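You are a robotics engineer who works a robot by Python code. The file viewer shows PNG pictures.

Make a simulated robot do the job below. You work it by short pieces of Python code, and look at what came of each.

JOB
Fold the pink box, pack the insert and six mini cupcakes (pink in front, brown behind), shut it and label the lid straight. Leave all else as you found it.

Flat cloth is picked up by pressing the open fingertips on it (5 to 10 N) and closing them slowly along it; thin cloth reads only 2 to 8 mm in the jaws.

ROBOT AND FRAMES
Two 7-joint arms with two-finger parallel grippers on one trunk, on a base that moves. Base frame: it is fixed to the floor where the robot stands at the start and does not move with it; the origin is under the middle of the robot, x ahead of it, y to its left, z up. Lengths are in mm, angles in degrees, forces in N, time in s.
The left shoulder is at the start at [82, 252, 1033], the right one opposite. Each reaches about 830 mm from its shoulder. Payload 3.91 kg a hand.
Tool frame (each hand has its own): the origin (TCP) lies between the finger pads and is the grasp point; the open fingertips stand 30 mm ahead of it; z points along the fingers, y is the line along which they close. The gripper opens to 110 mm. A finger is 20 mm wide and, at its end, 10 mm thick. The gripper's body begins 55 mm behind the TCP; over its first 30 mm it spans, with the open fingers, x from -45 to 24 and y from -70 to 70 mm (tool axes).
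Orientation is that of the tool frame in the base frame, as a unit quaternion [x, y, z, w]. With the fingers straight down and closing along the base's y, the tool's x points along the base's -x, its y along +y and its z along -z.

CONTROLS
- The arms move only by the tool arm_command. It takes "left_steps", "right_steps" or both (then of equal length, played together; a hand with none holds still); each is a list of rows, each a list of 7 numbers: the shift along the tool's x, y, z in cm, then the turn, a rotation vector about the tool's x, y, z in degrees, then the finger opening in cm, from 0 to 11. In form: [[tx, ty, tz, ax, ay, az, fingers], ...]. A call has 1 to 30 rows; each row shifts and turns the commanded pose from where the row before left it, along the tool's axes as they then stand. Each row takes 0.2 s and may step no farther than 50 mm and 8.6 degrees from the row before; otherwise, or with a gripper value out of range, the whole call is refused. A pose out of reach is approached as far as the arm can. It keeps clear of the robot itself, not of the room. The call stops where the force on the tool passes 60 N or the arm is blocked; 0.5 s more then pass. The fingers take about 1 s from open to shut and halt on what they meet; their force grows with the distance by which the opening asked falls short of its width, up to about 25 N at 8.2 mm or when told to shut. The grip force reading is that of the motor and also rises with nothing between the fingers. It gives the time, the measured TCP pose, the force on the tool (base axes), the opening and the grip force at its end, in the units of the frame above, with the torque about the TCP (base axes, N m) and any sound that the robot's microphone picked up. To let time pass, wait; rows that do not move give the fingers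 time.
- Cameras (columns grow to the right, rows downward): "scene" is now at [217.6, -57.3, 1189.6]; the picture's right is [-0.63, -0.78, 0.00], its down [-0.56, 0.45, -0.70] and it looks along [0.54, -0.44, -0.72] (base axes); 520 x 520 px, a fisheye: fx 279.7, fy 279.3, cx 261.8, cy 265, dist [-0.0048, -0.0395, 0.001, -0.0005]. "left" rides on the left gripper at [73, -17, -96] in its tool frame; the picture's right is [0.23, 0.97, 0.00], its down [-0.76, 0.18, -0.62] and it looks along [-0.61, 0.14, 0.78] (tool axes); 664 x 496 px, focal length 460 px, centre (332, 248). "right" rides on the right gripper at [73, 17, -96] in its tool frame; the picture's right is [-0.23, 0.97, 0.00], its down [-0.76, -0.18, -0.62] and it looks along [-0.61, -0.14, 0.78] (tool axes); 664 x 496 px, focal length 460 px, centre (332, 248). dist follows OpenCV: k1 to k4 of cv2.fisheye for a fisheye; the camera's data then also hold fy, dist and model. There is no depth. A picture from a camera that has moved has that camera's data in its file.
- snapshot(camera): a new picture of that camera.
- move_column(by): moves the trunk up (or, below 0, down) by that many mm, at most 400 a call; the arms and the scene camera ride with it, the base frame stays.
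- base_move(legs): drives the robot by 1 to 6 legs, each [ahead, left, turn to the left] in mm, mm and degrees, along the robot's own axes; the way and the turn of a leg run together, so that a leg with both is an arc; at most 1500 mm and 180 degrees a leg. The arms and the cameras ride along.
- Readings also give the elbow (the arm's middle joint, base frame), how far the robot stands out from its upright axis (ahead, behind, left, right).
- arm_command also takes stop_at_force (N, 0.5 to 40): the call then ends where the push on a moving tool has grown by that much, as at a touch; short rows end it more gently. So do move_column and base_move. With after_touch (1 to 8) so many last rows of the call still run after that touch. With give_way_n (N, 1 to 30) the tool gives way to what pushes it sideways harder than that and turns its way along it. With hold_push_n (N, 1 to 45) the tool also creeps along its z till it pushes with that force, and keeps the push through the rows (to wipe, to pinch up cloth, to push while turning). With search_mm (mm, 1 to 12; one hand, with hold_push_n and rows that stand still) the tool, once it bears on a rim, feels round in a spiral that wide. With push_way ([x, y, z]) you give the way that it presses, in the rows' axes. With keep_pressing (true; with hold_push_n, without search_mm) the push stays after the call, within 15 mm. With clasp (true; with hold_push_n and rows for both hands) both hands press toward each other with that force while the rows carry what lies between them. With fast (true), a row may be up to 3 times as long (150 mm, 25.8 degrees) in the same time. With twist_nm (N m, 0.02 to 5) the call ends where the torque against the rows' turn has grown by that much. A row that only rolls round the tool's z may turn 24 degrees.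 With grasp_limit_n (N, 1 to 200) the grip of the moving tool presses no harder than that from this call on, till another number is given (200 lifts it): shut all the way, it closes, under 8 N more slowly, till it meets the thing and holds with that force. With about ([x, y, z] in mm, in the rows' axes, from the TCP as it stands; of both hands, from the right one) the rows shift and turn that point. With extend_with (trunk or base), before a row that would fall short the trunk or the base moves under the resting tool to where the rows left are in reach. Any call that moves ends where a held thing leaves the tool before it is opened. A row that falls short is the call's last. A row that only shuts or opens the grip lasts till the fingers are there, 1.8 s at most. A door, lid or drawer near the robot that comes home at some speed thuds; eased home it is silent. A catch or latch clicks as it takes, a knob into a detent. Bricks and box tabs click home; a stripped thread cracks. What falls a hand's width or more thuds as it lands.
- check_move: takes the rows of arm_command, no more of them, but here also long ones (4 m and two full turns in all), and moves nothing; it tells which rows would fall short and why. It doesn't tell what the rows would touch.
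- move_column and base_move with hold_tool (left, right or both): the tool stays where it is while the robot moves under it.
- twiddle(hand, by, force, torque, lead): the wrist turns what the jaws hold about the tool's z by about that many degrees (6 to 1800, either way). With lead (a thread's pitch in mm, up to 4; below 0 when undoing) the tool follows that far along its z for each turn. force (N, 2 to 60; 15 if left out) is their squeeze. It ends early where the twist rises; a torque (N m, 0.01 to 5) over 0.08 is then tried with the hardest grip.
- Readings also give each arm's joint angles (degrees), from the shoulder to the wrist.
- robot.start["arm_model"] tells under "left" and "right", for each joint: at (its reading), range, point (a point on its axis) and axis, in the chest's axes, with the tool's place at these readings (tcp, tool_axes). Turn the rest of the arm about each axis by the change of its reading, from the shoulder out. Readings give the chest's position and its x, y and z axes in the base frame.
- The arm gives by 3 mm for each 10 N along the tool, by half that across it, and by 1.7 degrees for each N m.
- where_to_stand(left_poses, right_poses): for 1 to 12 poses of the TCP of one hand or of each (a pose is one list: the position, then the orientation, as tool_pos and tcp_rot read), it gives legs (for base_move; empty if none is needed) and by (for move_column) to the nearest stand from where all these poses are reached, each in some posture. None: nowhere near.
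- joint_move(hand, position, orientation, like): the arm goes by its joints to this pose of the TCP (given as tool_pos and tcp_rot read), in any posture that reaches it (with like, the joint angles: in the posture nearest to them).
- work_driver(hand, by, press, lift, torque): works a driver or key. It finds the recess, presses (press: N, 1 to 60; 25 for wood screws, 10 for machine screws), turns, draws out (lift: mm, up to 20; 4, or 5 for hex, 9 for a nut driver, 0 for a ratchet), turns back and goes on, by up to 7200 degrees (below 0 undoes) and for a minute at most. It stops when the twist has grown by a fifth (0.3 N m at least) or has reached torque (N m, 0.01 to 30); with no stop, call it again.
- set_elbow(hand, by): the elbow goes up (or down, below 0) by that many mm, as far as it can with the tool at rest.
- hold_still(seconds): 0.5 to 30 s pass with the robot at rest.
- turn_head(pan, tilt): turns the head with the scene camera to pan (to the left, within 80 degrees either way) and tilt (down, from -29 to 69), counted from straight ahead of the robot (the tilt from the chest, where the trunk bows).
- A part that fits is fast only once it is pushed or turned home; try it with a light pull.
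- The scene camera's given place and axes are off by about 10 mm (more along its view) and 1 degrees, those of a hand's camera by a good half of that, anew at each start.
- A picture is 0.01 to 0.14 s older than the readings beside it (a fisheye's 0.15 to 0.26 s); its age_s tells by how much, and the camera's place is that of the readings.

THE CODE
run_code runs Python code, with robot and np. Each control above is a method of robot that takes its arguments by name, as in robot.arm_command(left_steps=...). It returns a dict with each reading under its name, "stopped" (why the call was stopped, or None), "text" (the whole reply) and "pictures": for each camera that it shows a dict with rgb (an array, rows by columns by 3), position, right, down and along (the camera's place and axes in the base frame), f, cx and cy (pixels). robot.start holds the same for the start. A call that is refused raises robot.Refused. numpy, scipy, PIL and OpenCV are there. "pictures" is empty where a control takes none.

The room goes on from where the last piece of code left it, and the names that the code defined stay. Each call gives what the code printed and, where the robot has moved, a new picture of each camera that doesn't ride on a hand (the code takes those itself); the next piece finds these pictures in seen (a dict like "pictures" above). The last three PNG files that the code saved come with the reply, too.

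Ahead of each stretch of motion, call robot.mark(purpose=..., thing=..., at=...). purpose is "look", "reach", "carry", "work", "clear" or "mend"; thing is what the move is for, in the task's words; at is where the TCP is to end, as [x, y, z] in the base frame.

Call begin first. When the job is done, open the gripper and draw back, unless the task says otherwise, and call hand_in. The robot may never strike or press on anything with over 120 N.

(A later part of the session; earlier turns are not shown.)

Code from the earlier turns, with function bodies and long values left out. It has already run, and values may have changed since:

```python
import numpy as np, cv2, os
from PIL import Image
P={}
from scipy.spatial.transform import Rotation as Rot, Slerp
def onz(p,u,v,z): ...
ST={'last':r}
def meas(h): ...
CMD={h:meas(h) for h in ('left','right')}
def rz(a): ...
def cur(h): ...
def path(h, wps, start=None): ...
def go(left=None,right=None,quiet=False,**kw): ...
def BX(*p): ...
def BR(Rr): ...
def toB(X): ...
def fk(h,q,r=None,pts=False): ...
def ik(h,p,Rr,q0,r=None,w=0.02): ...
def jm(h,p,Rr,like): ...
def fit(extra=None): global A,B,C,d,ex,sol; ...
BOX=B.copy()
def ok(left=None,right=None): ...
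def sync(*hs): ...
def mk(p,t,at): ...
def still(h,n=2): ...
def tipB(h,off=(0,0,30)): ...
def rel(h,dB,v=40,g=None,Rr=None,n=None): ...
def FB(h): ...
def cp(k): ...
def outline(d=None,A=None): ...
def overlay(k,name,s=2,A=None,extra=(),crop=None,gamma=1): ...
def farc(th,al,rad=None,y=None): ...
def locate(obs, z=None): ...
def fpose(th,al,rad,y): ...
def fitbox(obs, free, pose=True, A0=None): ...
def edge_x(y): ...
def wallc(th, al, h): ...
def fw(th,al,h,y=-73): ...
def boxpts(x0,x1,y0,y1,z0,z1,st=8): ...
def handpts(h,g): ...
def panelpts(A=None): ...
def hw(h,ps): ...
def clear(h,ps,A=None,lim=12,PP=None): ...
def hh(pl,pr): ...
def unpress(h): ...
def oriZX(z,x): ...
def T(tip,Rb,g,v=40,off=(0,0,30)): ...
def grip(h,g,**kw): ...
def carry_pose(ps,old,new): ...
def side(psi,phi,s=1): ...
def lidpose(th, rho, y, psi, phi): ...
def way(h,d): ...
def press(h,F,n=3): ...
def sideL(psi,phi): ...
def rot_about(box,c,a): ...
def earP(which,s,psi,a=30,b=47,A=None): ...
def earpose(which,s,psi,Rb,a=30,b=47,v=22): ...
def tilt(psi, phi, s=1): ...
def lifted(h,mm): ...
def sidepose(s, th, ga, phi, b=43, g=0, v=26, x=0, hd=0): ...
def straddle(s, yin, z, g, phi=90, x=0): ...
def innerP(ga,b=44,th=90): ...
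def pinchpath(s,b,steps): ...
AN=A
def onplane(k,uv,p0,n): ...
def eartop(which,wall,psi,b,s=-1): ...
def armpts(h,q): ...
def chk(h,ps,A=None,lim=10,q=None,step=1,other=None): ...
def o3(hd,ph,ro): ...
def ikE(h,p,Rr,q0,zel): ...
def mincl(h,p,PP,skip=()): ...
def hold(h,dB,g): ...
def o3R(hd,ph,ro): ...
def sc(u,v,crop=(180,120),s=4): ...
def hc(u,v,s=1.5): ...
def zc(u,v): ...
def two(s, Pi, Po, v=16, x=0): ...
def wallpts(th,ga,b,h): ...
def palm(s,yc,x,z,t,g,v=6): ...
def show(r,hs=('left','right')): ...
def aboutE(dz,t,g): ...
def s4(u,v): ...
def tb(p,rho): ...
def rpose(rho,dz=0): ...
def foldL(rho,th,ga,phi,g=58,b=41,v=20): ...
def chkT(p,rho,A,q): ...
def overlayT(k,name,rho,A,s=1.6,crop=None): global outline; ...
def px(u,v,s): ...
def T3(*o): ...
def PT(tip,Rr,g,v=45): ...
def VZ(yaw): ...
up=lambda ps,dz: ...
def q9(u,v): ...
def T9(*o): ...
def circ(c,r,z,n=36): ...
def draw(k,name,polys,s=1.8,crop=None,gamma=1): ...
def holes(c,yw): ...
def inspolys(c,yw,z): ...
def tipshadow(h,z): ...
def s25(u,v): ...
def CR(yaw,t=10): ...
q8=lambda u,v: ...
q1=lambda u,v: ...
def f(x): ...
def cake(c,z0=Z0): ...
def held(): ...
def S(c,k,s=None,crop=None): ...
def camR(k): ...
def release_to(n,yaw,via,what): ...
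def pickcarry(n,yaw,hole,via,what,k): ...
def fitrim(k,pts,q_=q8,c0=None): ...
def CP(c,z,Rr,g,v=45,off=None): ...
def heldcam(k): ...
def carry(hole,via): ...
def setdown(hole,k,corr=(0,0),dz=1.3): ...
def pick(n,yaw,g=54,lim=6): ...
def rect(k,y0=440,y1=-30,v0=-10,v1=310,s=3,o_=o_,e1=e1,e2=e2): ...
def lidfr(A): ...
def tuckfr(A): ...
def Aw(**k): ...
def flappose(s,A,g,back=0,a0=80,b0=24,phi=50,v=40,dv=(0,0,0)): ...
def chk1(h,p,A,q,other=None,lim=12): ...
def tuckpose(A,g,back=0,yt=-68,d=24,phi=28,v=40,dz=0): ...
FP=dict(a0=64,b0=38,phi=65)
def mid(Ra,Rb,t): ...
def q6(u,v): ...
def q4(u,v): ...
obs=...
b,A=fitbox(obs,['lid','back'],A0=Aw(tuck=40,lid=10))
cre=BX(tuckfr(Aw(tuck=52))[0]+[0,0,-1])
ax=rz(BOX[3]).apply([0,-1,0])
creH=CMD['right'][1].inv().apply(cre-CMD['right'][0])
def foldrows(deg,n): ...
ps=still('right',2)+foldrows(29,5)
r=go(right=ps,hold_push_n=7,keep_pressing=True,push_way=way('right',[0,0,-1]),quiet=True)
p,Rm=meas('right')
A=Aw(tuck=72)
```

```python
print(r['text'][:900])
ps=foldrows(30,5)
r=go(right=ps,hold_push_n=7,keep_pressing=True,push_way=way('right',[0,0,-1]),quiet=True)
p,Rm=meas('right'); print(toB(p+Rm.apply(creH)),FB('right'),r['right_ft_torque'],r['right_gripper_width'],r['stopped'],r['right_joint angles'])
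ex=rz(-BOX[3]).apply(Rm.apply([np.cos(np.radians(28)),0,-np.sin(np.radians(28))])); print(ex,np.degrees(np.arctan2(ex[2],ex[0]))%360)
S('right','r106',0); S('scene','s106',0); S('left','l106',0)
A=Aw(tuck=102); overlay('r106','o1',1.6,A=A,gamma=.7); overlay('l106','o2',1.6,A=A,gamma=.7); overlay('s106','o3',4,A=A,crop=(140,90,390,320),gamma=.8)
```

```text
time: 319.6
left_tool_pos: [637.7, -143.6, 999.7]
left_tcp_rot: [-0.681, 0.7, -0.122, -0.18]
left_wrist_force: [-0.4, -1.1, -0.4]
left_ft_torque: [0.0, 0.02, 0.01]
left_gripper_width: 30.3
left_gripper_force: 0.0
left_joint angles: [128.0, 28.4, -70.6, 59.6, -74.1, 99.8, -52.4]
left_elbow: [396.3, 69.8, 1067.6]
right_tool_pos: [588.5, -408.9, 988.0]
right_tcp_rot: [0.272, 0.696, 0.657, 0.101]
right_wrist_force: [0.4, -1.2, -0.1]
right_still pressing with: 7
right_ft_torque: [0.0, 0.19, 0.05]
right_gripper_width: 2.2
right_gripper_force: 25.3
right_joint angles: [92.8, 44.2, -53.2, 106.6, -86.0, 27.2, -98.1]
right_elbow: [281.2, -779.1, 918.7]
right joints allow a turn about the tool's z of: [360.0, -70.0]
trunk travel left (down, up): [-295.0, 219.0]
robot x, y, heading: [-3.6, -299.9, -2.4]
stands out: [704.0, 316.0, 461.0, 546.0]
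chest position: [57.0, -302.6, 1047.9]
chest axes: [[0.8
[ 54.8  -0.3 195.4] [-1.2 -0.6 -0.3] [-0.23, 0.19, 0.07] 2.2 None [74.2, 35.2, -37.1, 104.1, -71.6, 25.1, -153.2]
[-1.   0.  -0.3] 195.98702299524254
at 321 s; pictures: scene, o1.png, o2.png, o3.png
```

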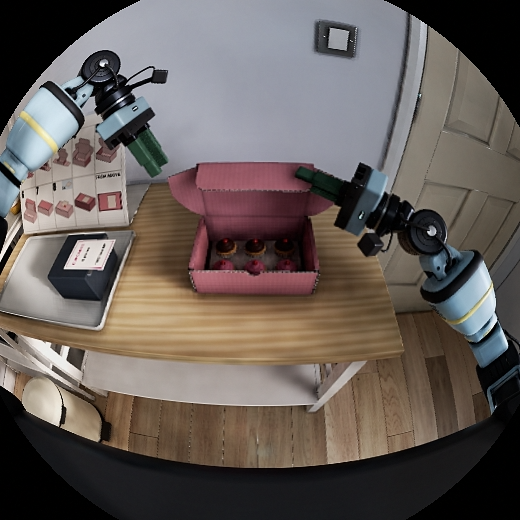

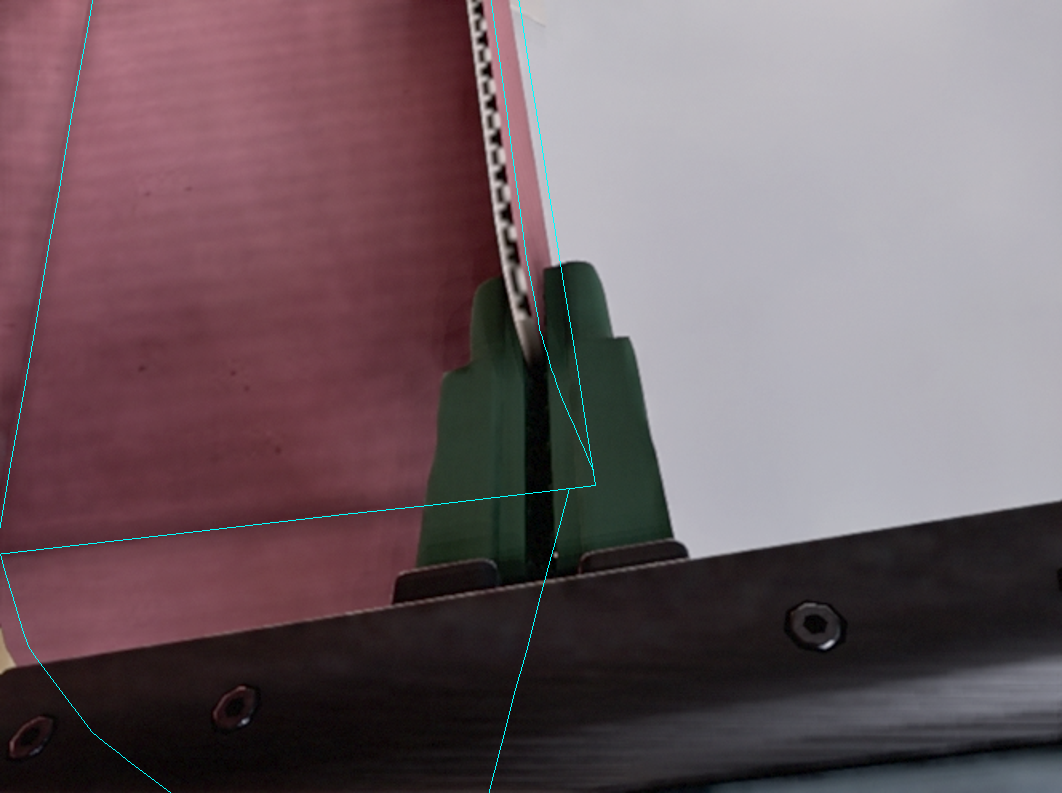

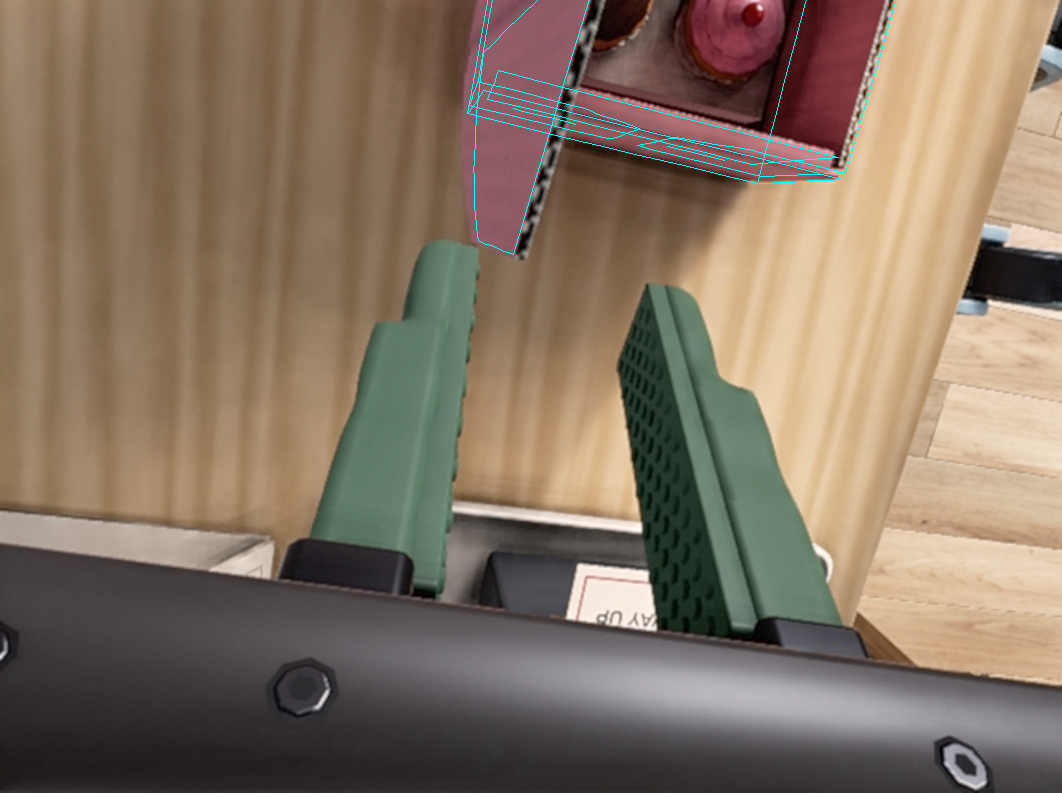

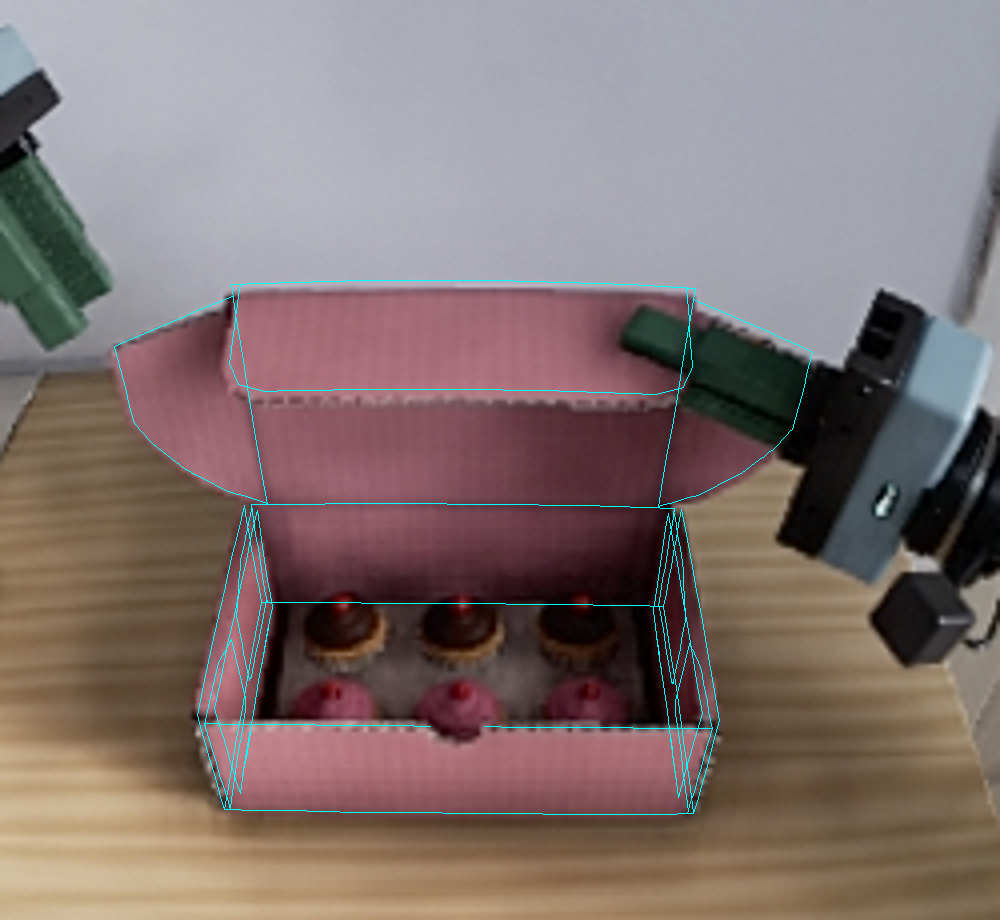

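```python
sync(); p0,R0=CMD['right']; c0=p0+R0.apply(creH); ps=[]
for t in np.linspace(0,1,9)[1:]:
    Q=Rot.from_rotvec(ax*np.radians(-56*t)); c=c0+rz(BOX[3]).apply([20*t,0,0.6*t]); ps.append((c+Q.apply(p0-c0),Q*R0,0 if t<0.99 else 12))
e=ps[-1]; zt=e[1].apply([0,0,1]); ps+=[(e[0],e[1],20),(e[0]-zt*16,e[1],22),(e[0]-zt*40,e[1],26)]
AN.update(back=87.3,lid=-1.3,tuck=52)
preR=flappose(-1,AN,30,back=64,**FP); preL=flappose(1,AN,30,back=58,**FP)
ps2=path('right',[preR],start=ps[-1])
for p in ps[-3:]+ps2: print(np.round(toB(p[0]+p[1].apply([0,0,30]))),clear('right',p,lim=12))
print(ok(right=ps+ps2))
```

```text
[ 56. -68. 211.] {'fing-tuckR': 4, 'zmin': {'fing': 190, 'body': 157, 'cam': 280}}
[ 50. -82. 216.] {'fing-tuckR': 5, 'zmin': {'fing': 194, 'body': 162, 'cam': 285}}
[  41. -103.  223.] {'fing-tuckR': 9, 'zmin': {'fing': 200, 'body': 169, 'cam': 292}}
[  46. -109.  218.] {'zmin': {'fing': 196, 'body': 176, 'cam': 303}}
[  51. -116.  214.] {'zmin': {'fing': 193, 'body': 184, 'cam': 313}}
[  56. -122.  209.] {'zmin': {'fing': 191, 'body': 193, 'cam': 322}}
[  61. -128.  205.] {'zmin': {'fing': 189, 'body': 202, 'cam': 329}}
[  65. -135.  201.] {'zmin': {'fing': 187, 'body': 212, 'cam': 334}}
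[  69. -142.  198.] {'zmin': {'fing': 186, 'body': 222, 'cam': 338}}
[  72. -148.  194.] {'zmin': {'fing': 186, 'body': 232, 'cam': 337}}
[  76. -155.  191.] {'zmin': {'fing': 186, 'body': 242, 'cam': 330}}
[  79. -162.  189.] {'zmin': {'fing': 183, 'body': 242, 'cam': 321}}
True
at 321 s; pictures: scene
```

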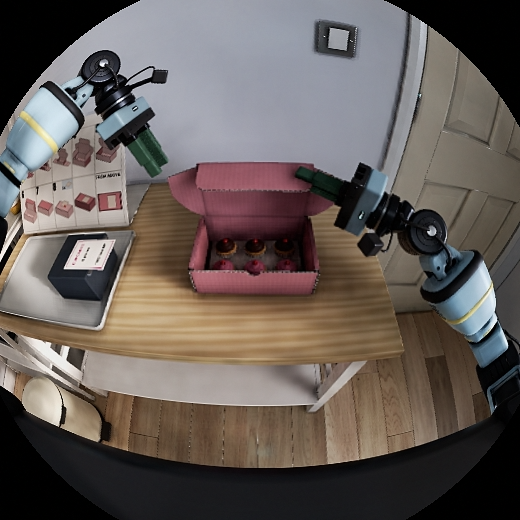

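```python
mk('clear','tuck flap of the lid',ps[-1][0])
r=go(right=ps,quiet=True); print(r['stopped'],FB('right'))
preL=flappose(1,AN,30,back=64,**FP)
if r['stopped'] is None:
    mk('reach','side flaps of the lid',flappose(-1,AN,30,**FP)[0])
    r=go(right=ps2,left=path('left',[preL]))
S('right','r107',0); S('scene','s107',0); S('left','l107',0)
overlay('r107','o1',1.6,gamma=.7); overlay('l107','o2',1.6,gamma=.7); overlay('s107','o3',5,crop=(150,110,370,320),gamma=.8)
```

```text
None [-0.1  0.6 -0.5]
t 326.3 stopped: None
  left [ 662.6 -143.8  999.1] z [-0.08, -0.43, -0.9] y [-1.0, 0.04, 0.07] F [-1.0, -0.1, -0.3] w 30.3 gf 0.0
  right [ 647.3 -491.1  999. ] z [-0.04, 0.43, -0.9] y [1.0, -0.04, -0.06] F [-0.5, -0.5, -0.6] w 29.3 gf 0.0
  > left joints allow a turn about the tool's z of: [110.0, -230.0]
  > right joints allow a turn about the tool's z of: [230.0, -110.0]
  > stops so far: 1, the hardest at 61 N
at 326 s; pictures: scene, o1.png, o2.png, o3.png
```

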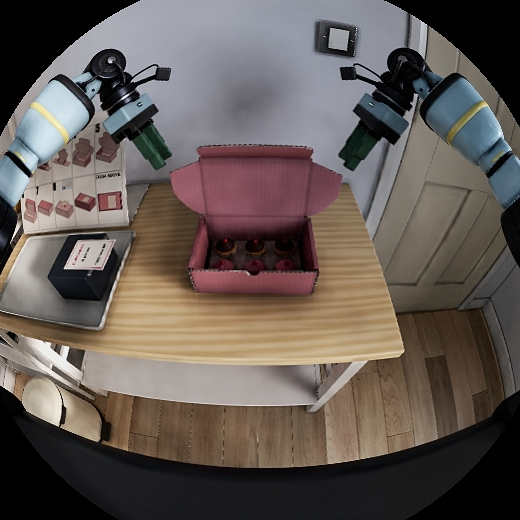

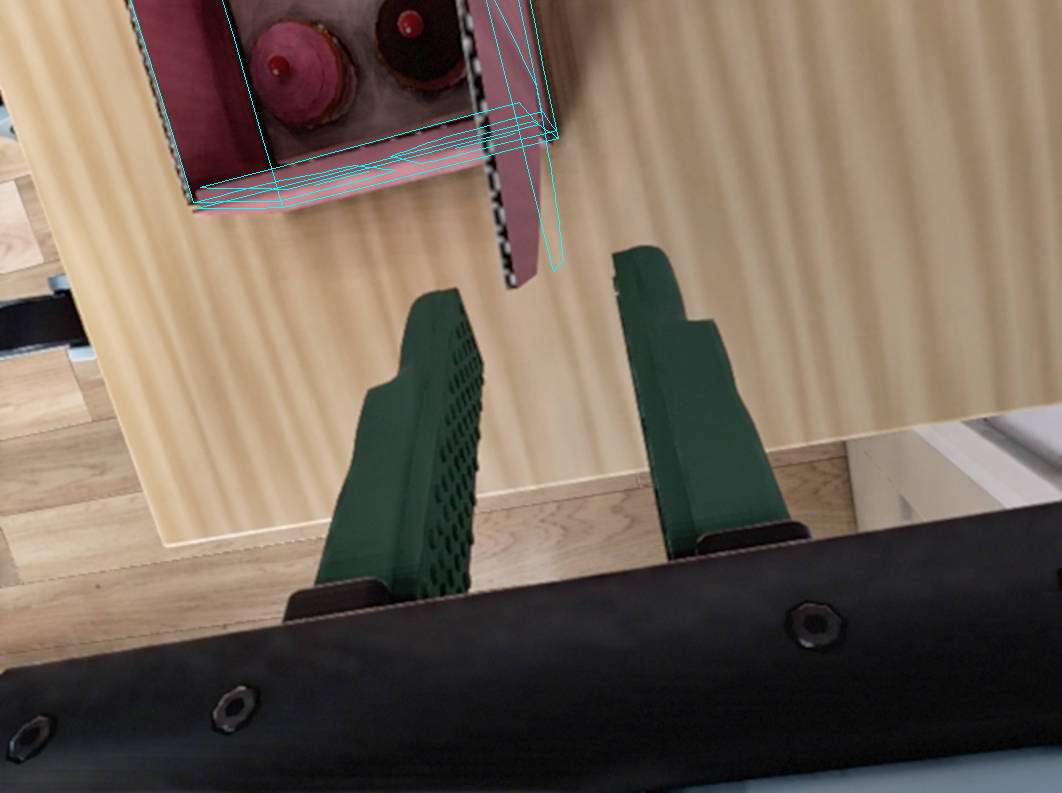

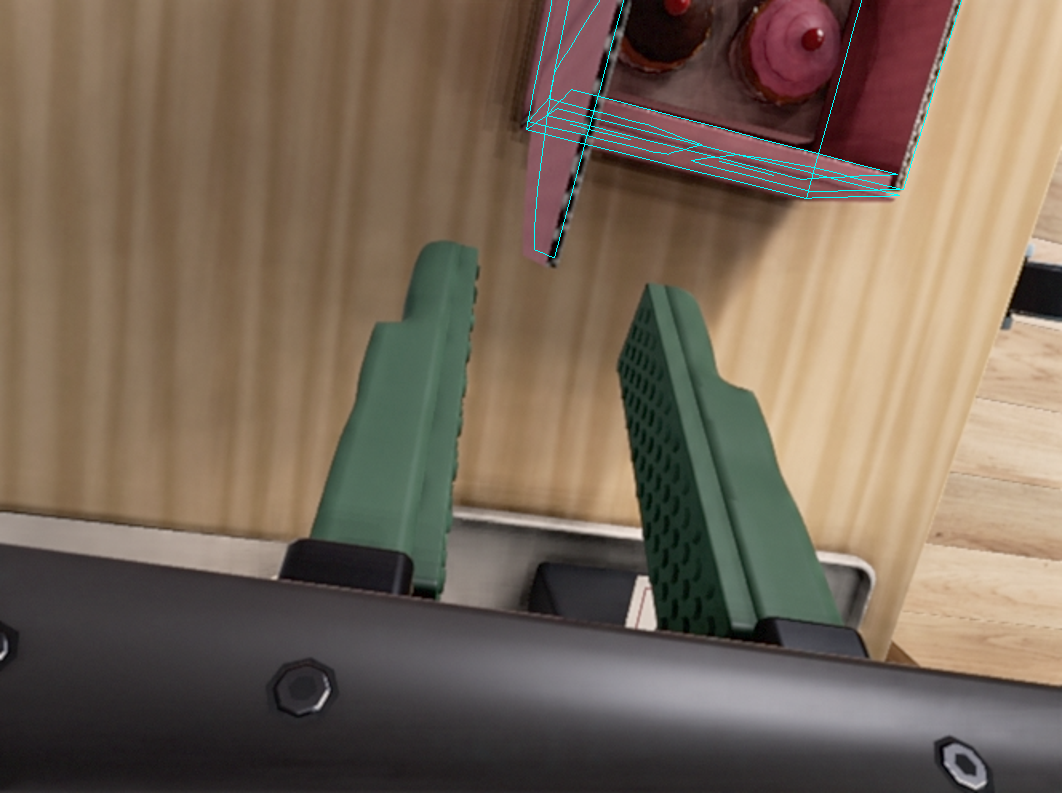

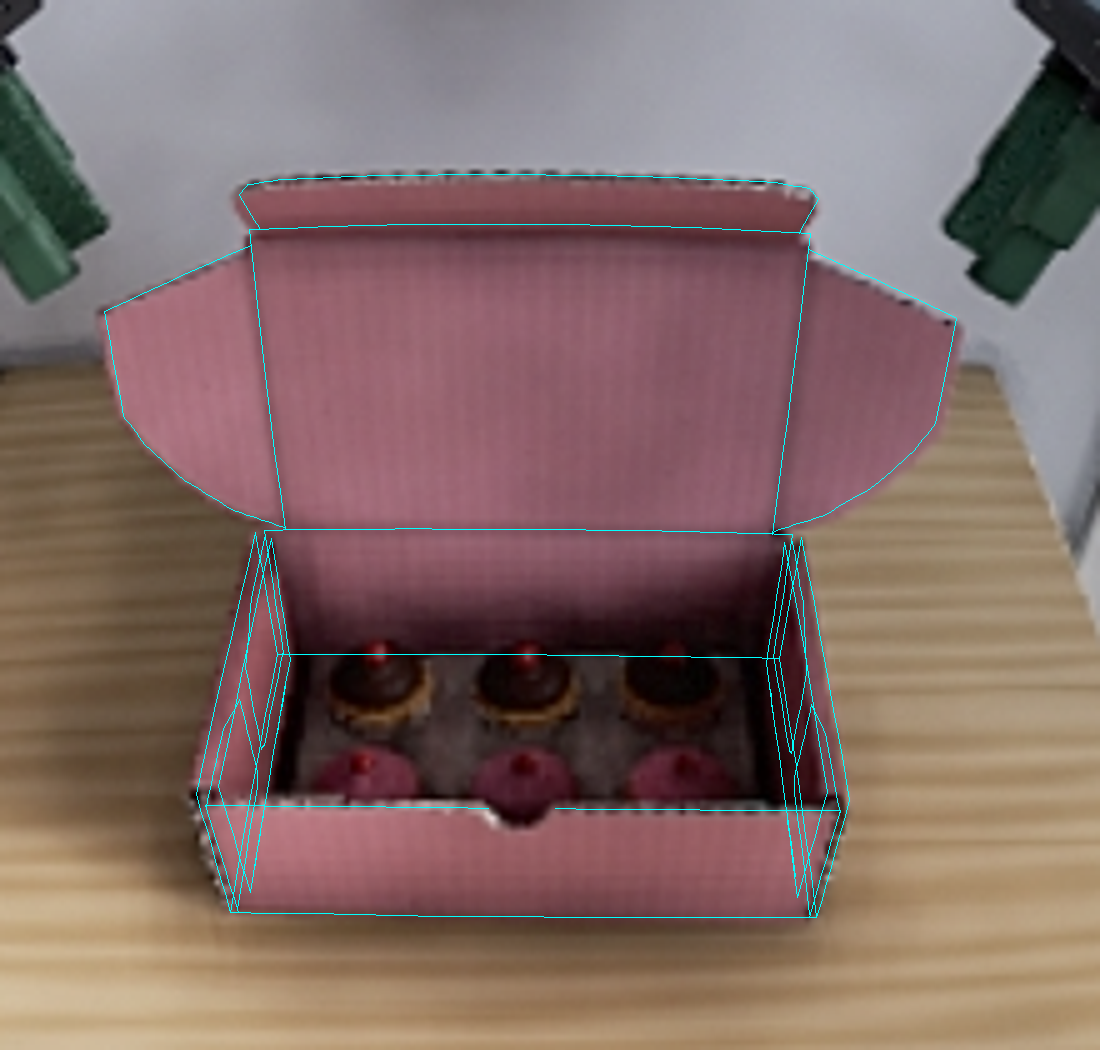

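```python
def crop(k,name,c,s,g=.7):
    a=(P[k]['rgb']/255.)**g; im=Image.fromarray((a*255).astype(np.uint8)).crop(c); im.resize((int(im.width*s),int(im.height*s)),Image.BICUBIC).save(name+'.png')
def qq(c,s): return lambda u,v:(px(u,v,s)[0]+c[0],px(u,v,s)[1]+c[1])
crop('r107','o1',(60,0,400,200),4); crop('l107','o2',(290,0,630,200),4); crop('s107','o3',(160,130,360,310),6,.8)
```

```text
at 326 s; pictures: o1.png, o2.png, o3.png
```

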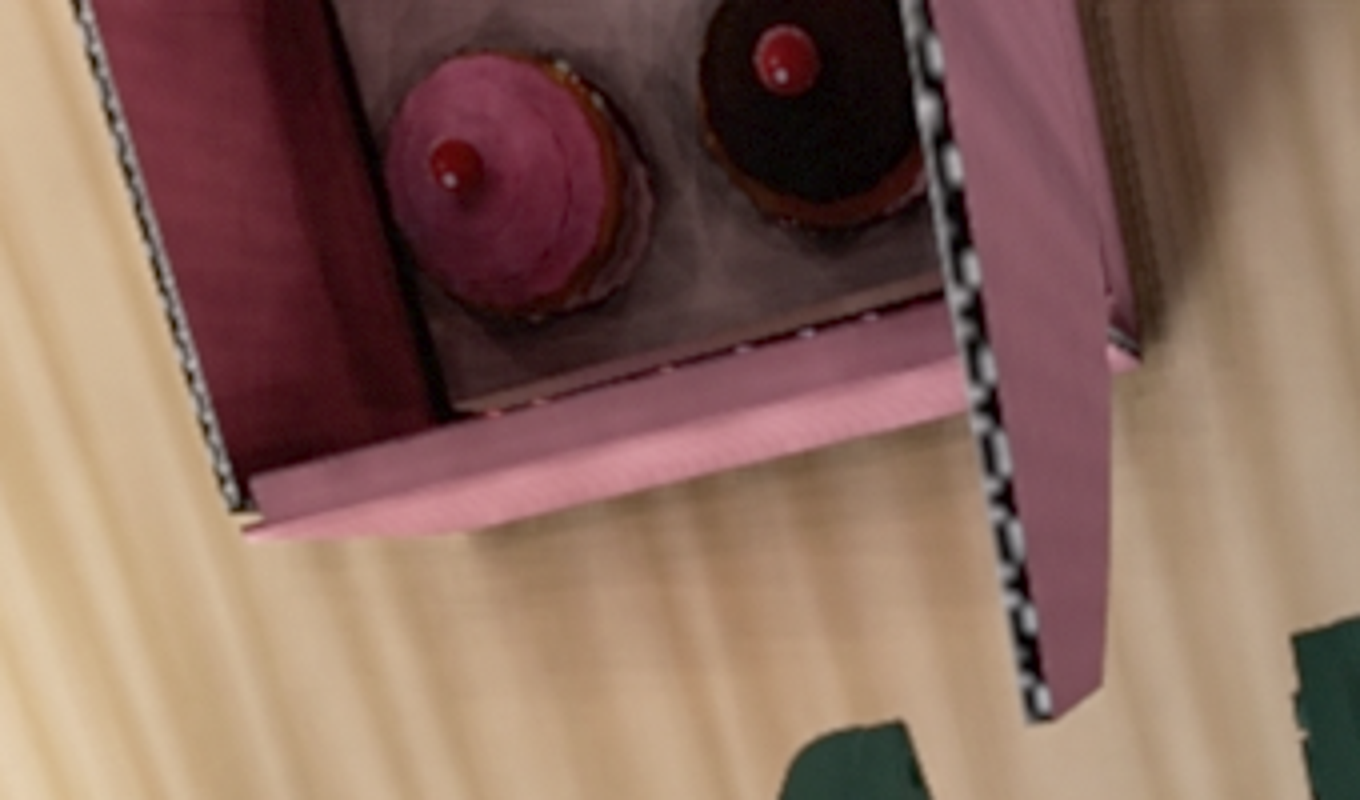

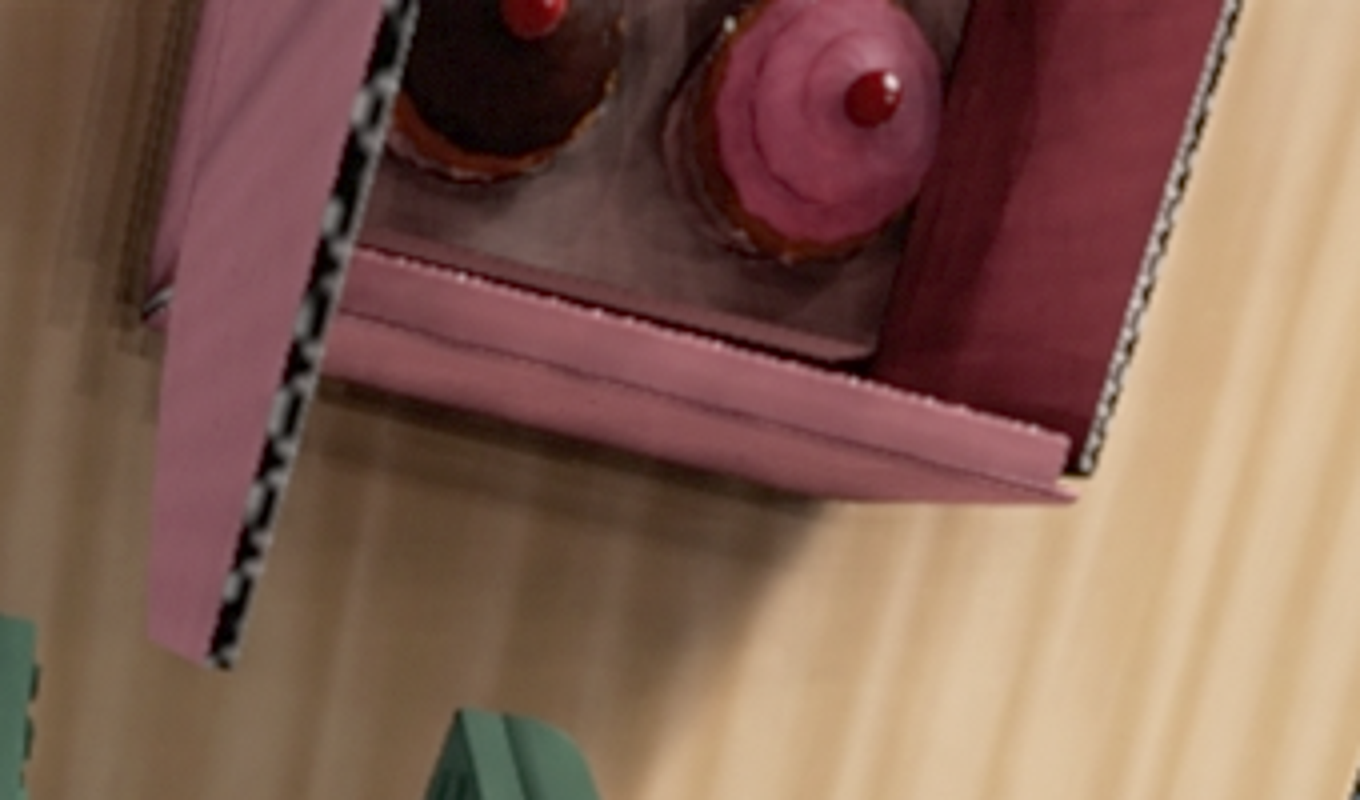

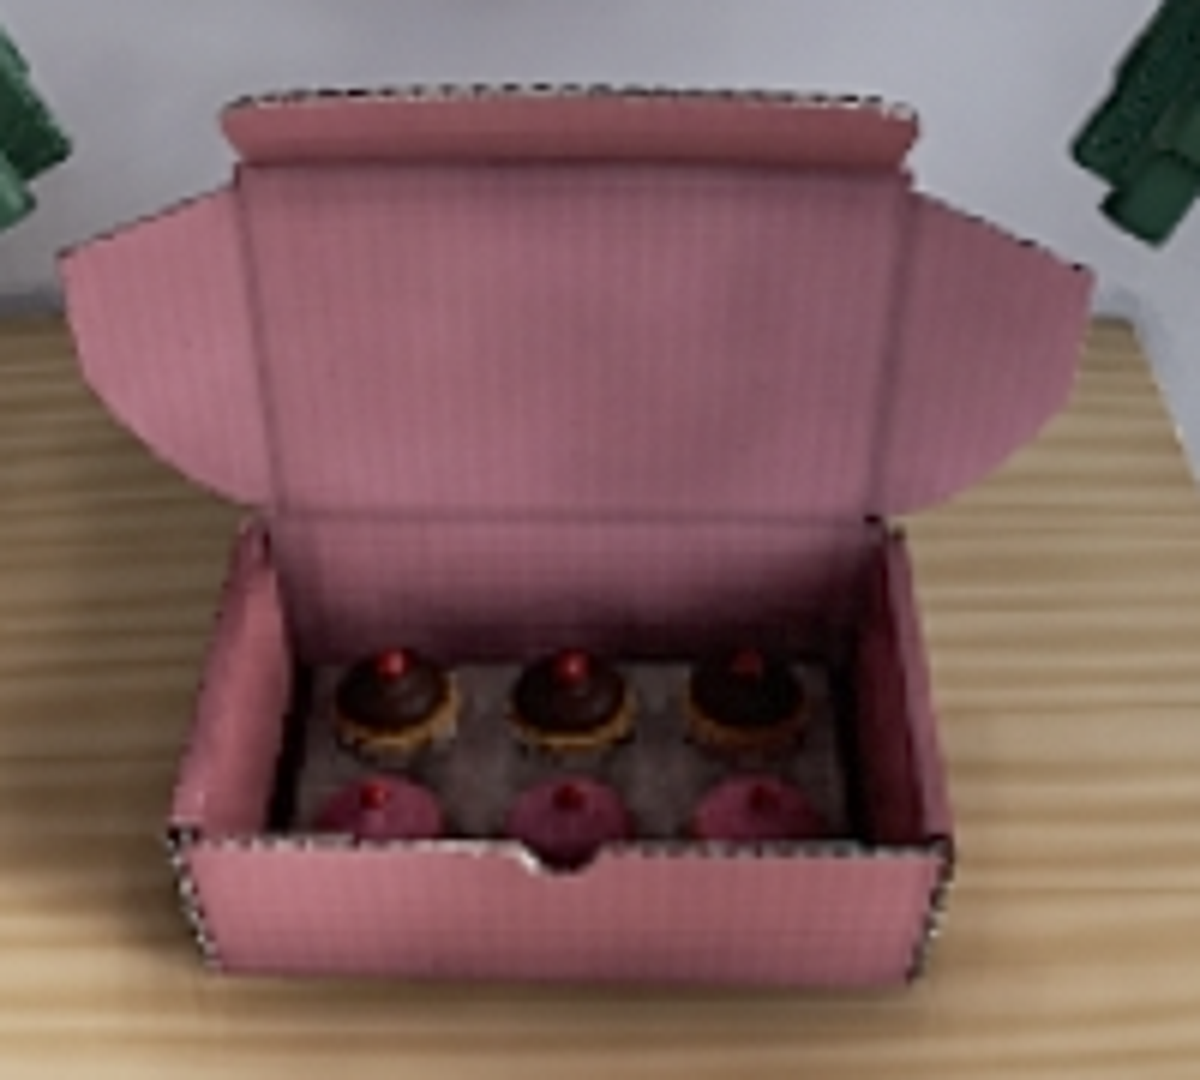

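```python
qr=qq((60,0),4); ql_=qq((290,0),4)
obs=[('s107',q6(172,832),'out','-Do','Ho',1),('s107',q6(951,843),'out','-Do','Ho',-1),
     ('s107',q6(60,258),'fl','Fa','Fl',1),('s107',q6(1094,270),'fl','Fa','Fl',-1),
     ('s107',q6(275,512),'lid',0,'Lw',1),('s107',q6(878,520),'lid',0,'Lw',-1),('s107',q6(236,165),'lid','Ld','Lw',1),('s107',q6(912,174),'lid','Ld','Lw',-1),
     ('l107',ql_(1072,494),'out','-Do','Ho',1),('l107',ql_(220,667),'fl','Fa','Fl',1),('l107',ql_(1085,473),'front','Hf','We',1),('l107',ql_(146,318),'out','Do',0,1),('l107',ql_(156,638),'fl','Fb','Fl',1),
     ('r107',qr(246,534),'out','-Do','Ho',-1),('r107',qr(1040,720),'fl','Fa','Fl',-1),('r107',qr(237,511),'front','Hf','We',-1),('r107',qr(1138,358),'out','Do',0,-1),('r107',qr(1096,687),'fl','Fb','Fl',-1)]
b,A=fitbox(obs,['lid'])
b,A2=fitbox(obs,['lid','flL','flR'])
for k,u in (('l107',ql_(220,667)),('r107',qr(1040,720))):
    print(k,toB(onz(cp(k),*u,783+168)))
```

```text
pose [ 573.3 -315.7   -3.6] {'lid': 2.0} res [-0.2 -0.9  0.5  0.8  1.3 -0.2  0.8  1.3  2.  -0.1 -1.1  0.9  0.8 -0.4
  1.7  0.3 -0.1  0.8  9.  -8.8 -1.   2.1 -0.6 -1.7  5.2 -7.1 -2.8 -5.2
  1.4 -1.  -2.8 -3.5  0.8 -0.3  3.9 -2.9]
pose [ 573.5 -316.    -3. ] {'lid': 0.9, 'flL': -2.2, 'flR': 4.5} res [ 0.3 -0.5  1.   0.2  1.5 -1.   0.5  1.4  1.7  0.1 -1.4  0.5  0.8 -0.8
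  1.1 -0.8  1.7 -0.5  0.7 -9.4  0.7  0.8  0.4 -0.7  0.6 -7.1 -0.4 -4.1
 -0.6 -2.4 -0.4 -2.4  2.6 -1.4  0.4 -3.6]
l107 [ 77.7 156.7 168. ]
r107 [  67.3 -156.4  168. ]
at 326 s; pictures: none, as the robot has not moved
```

```python
BOX[[0,1,3]]=[573.4,-315.9,-3.2]; AN.update(lid=0.8)
sync()
L=path('left',[flappose(1,AN,28,back=40,v=25,**FP),flappose(1,AN,18,v=20,**FP)])
Rp=path('right',[flappose(-1,AN,28,back=40,v=25,dv=(-3,0,0),**FP),flappose(-1,AN,18,v=20,**FP)])
if ok(left=L,right=Rp):
    r=go(left=L,right=Rp,quiet=True); print(tipB('left'),tipB('right'),FB('left'),FB('right'),r['stopped'])
    a,b_=cur('left'),cur('right')
    r=go(left=[(a[0],a[1],0)],right=[(b_[0],b_[1],0)],grasp_limit_n=16,quiet=True)
    print(tipB('left'),tipB('right'),FB('left'),FB('right'),r['left_gripper_width'],r['right_gripper_width'],r['left_gripper_force'],r['right_gripper_force'])
def both(As,g=0,dy=0,**k):
    return ([flappose(1,A,g,dv=(0,dy,0),**{**FP,**k})[:3] for A in As],[flappose(-1,A,g,dv=(0,-dy,0),**{**FP,**k})[:3] for A in As])
As=[Aw(fl=f) for f in np.linspace(0,94,14)[1:]]+[Aw(fl=94,th=t) for t in np.linspace(92,47,9)[1:]]
L,Rp=both(As); print(ok(left=L,right=Rp))
S('right','r108',0); S('scene','s108',0); S('left','l108',0)
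overlay('r108','o1',1.4,gamma=.7); overlay('l108','o2',1.4,gamma=.7)
```

```text
[ 71.7 135.1 131.8] [  72.7 -136.2  132. ] [-0.1 -0.5 -1. ] [-0.2  0.1  0.1] None
[ 71.7 135.1 131.8] [  72.8 -136.2  131.8] [ 0.2 -0.2  0.3] [ 0.  -0.2 -1. ] 2.8 2.6 13.5 13.2
True
at 329 s; pictures: scene, o1.png, o2.png
```

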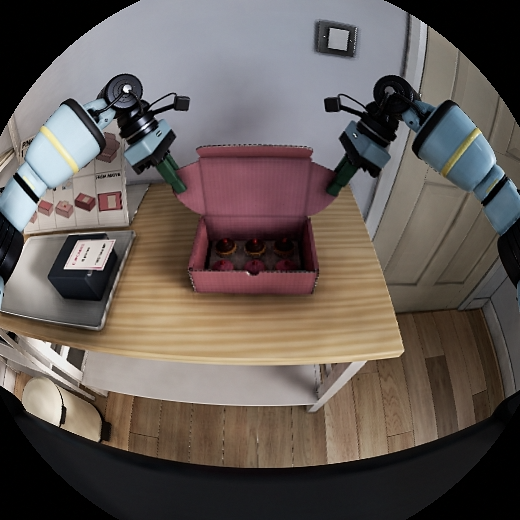

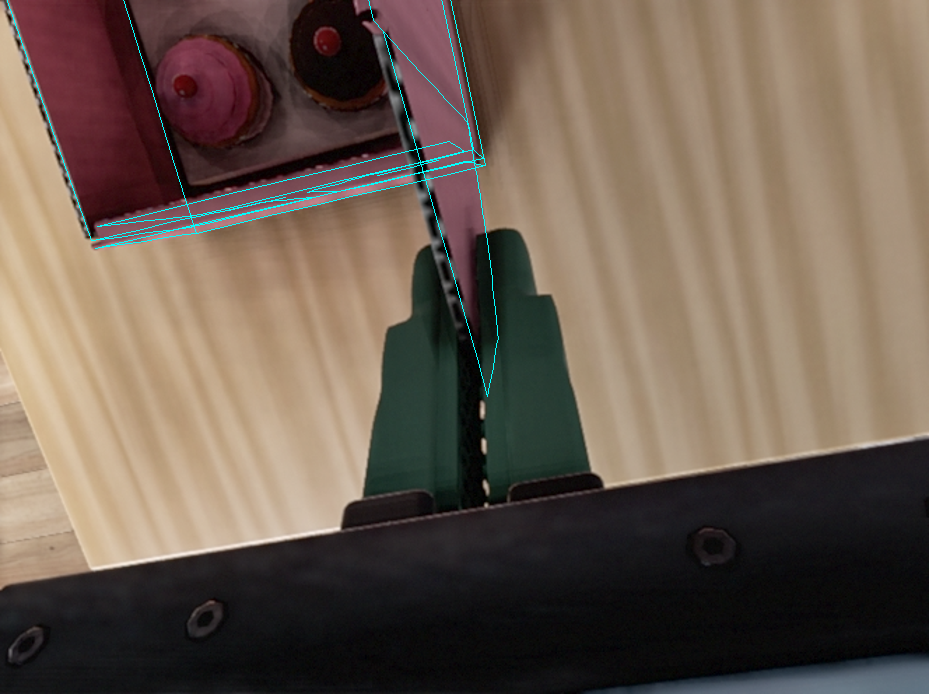

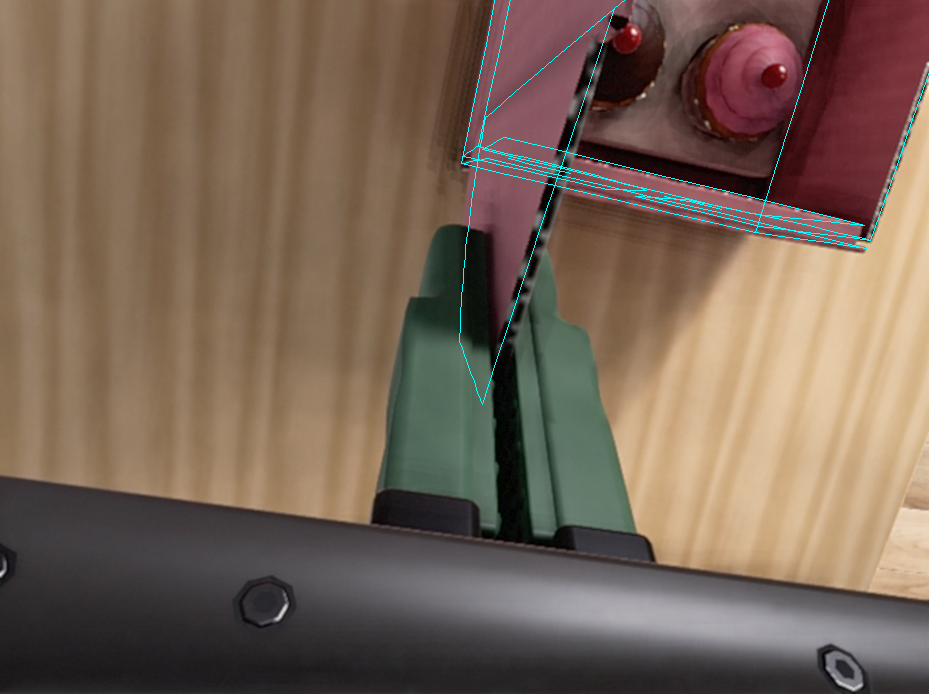

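```python
def rep(r): print(np.round(tipB('left'),1),np.round(tipB('right'),1),'F',FB('left'),FB('right'),'T',r['left_ft_torque'],r['right_ft_torque'],'w',r['left_gripper_width'],r['right_gripper_width'],r['stopped'])
mk('work','side flaps of the lid',flappose(-1,Aw(fl=94,th=47),0,**FP)[0])
L,Rp=both([Aw(fl=f) for f in np.linspace(0,64,10)[1:]])
r=go(left=L,right=Rp,quiet=True); rep(r); print(toB(L[-1][0]+L[-1][1].apply([0,0,30])))
S('right','r109',0); S('scene','s109',0); S('left','l109',0); A=Aw(fl=64)
overlay('r109','o1',1.4,A=A,gamma=.7); overlay('l109','o2',1.4,A=A,gamma=.7); overlay('s109','o3',4,A=A,crop=(130,90,390,320),gamma=.8)
```

```text
[ 37.5 113.5 132. ] [  39.  -115.3  131.7] F [-0.1  3.2  3.4] [-0.2 -0.8  0.4] T [0.1, 0.04, 0.01] [0.15, -0.05, 0.02] w 2.6 2.8 None
[ 38.5 113.5 132. ]
at 331 s; pictures: scene, o1.png, o2.png, o3.png
```

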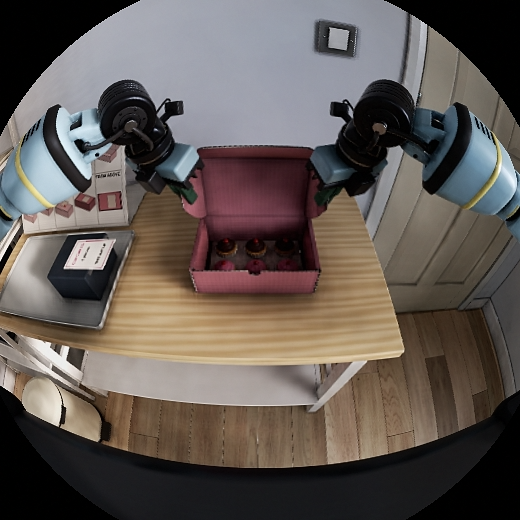

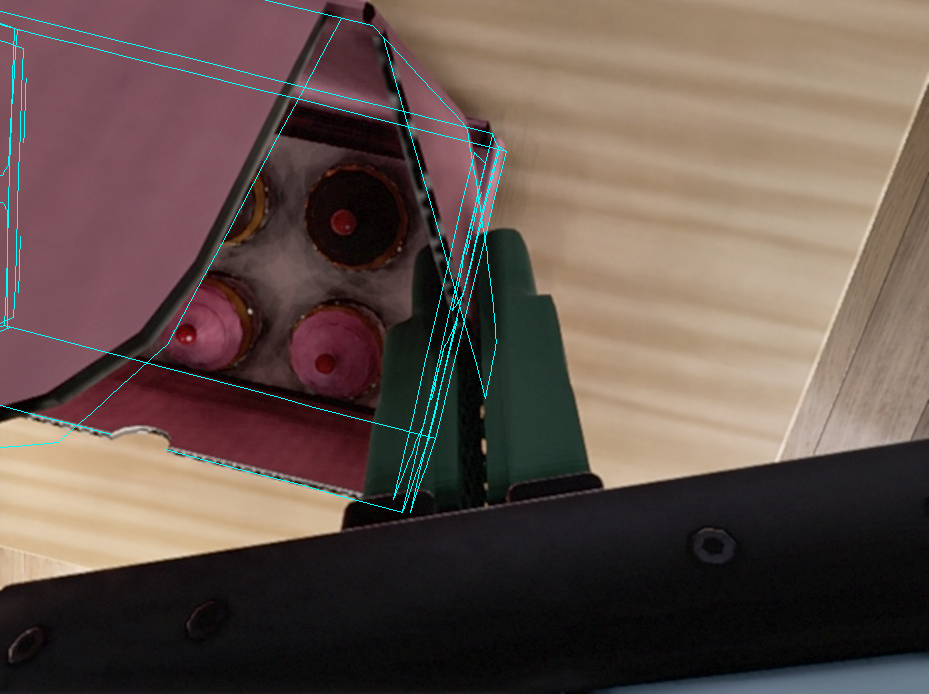

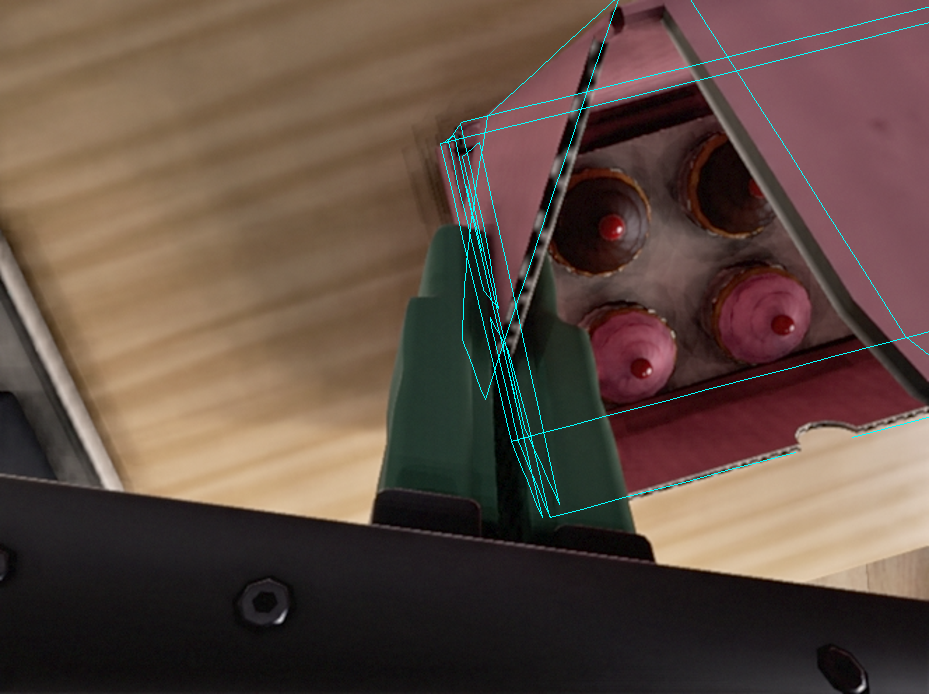

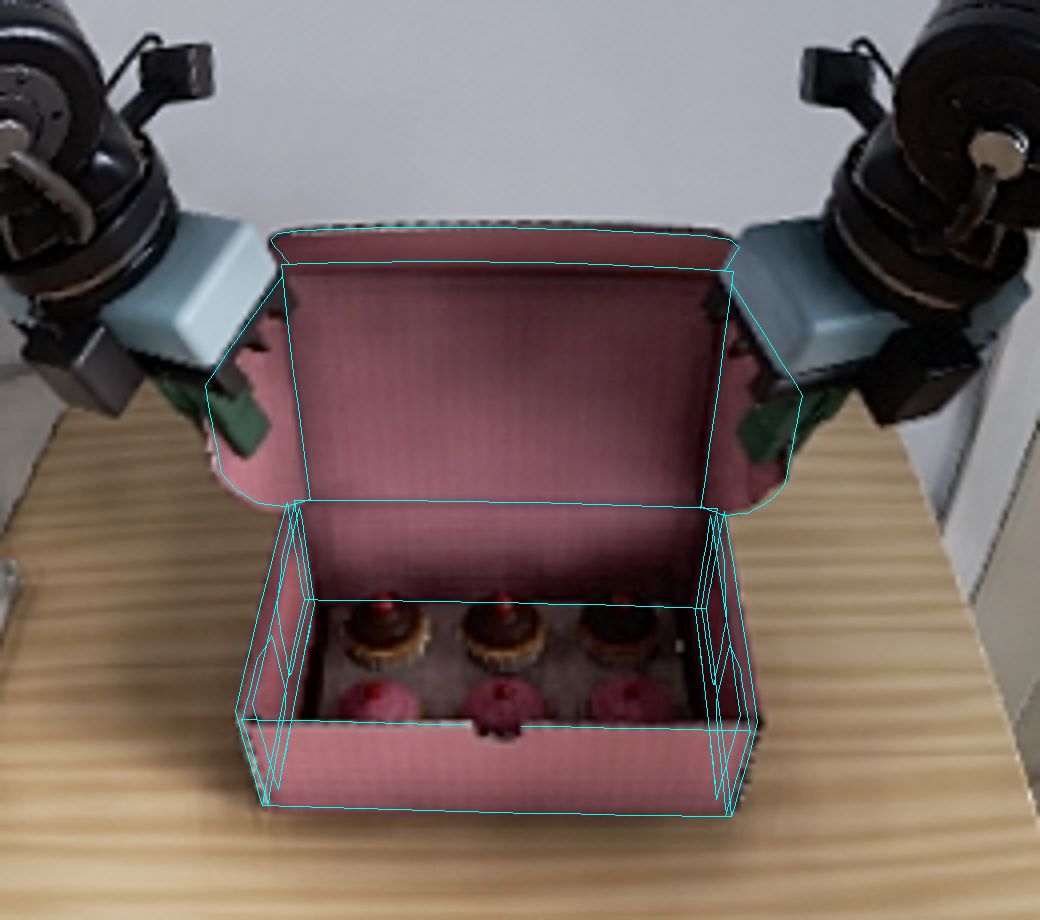

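```python
As=[Aw(fl=f) for f in (71,78,85)]+[Aw(fl=91,th=90),Aw(fl=94.5,th=86),Aw(fl=95,th=80)]
L,Rp=both(As)
if ok(left=L,right=Rp):
    r=go(left=L,right=Rp,quiet=True); rep(r); print(toB(L[-1][0]+L[-1][1].apply([0,0,30])),r['left_joint angles'],r['right_joint angles'])
S('right','r110',0); S('scene','s110',0); S('left','l110',0); A=As[-1]
overlay('r110','o1',1.6,A=A,gamma=.7); overlay('l110','o2',1.6,A=A,gamma=.7); overlay('s110','o3',4,A=A,crop=(130,90,390,320),gamma=.8)
```

```text
[ 22.6  92.1 124.5] [ 21.5 -95.2 124.4] F [ 0.5 -1.1  4.3] [-0.4  1.7 -0.7] T [0.02, 0.06, -0.1] [0.09, -0.01, 0.17] w 2.6 2.8 None
[ 22.1  93.6 123.3] [130.3, 29.4, -88.1, 107.3, -117.9, 87.4, 82.3] [132.2, 26.4, -90.4, 105.9, -116.9, 87.6, 85.7]
at 332 s; pictures: scene, o1.png, o2.png, o3.png
```

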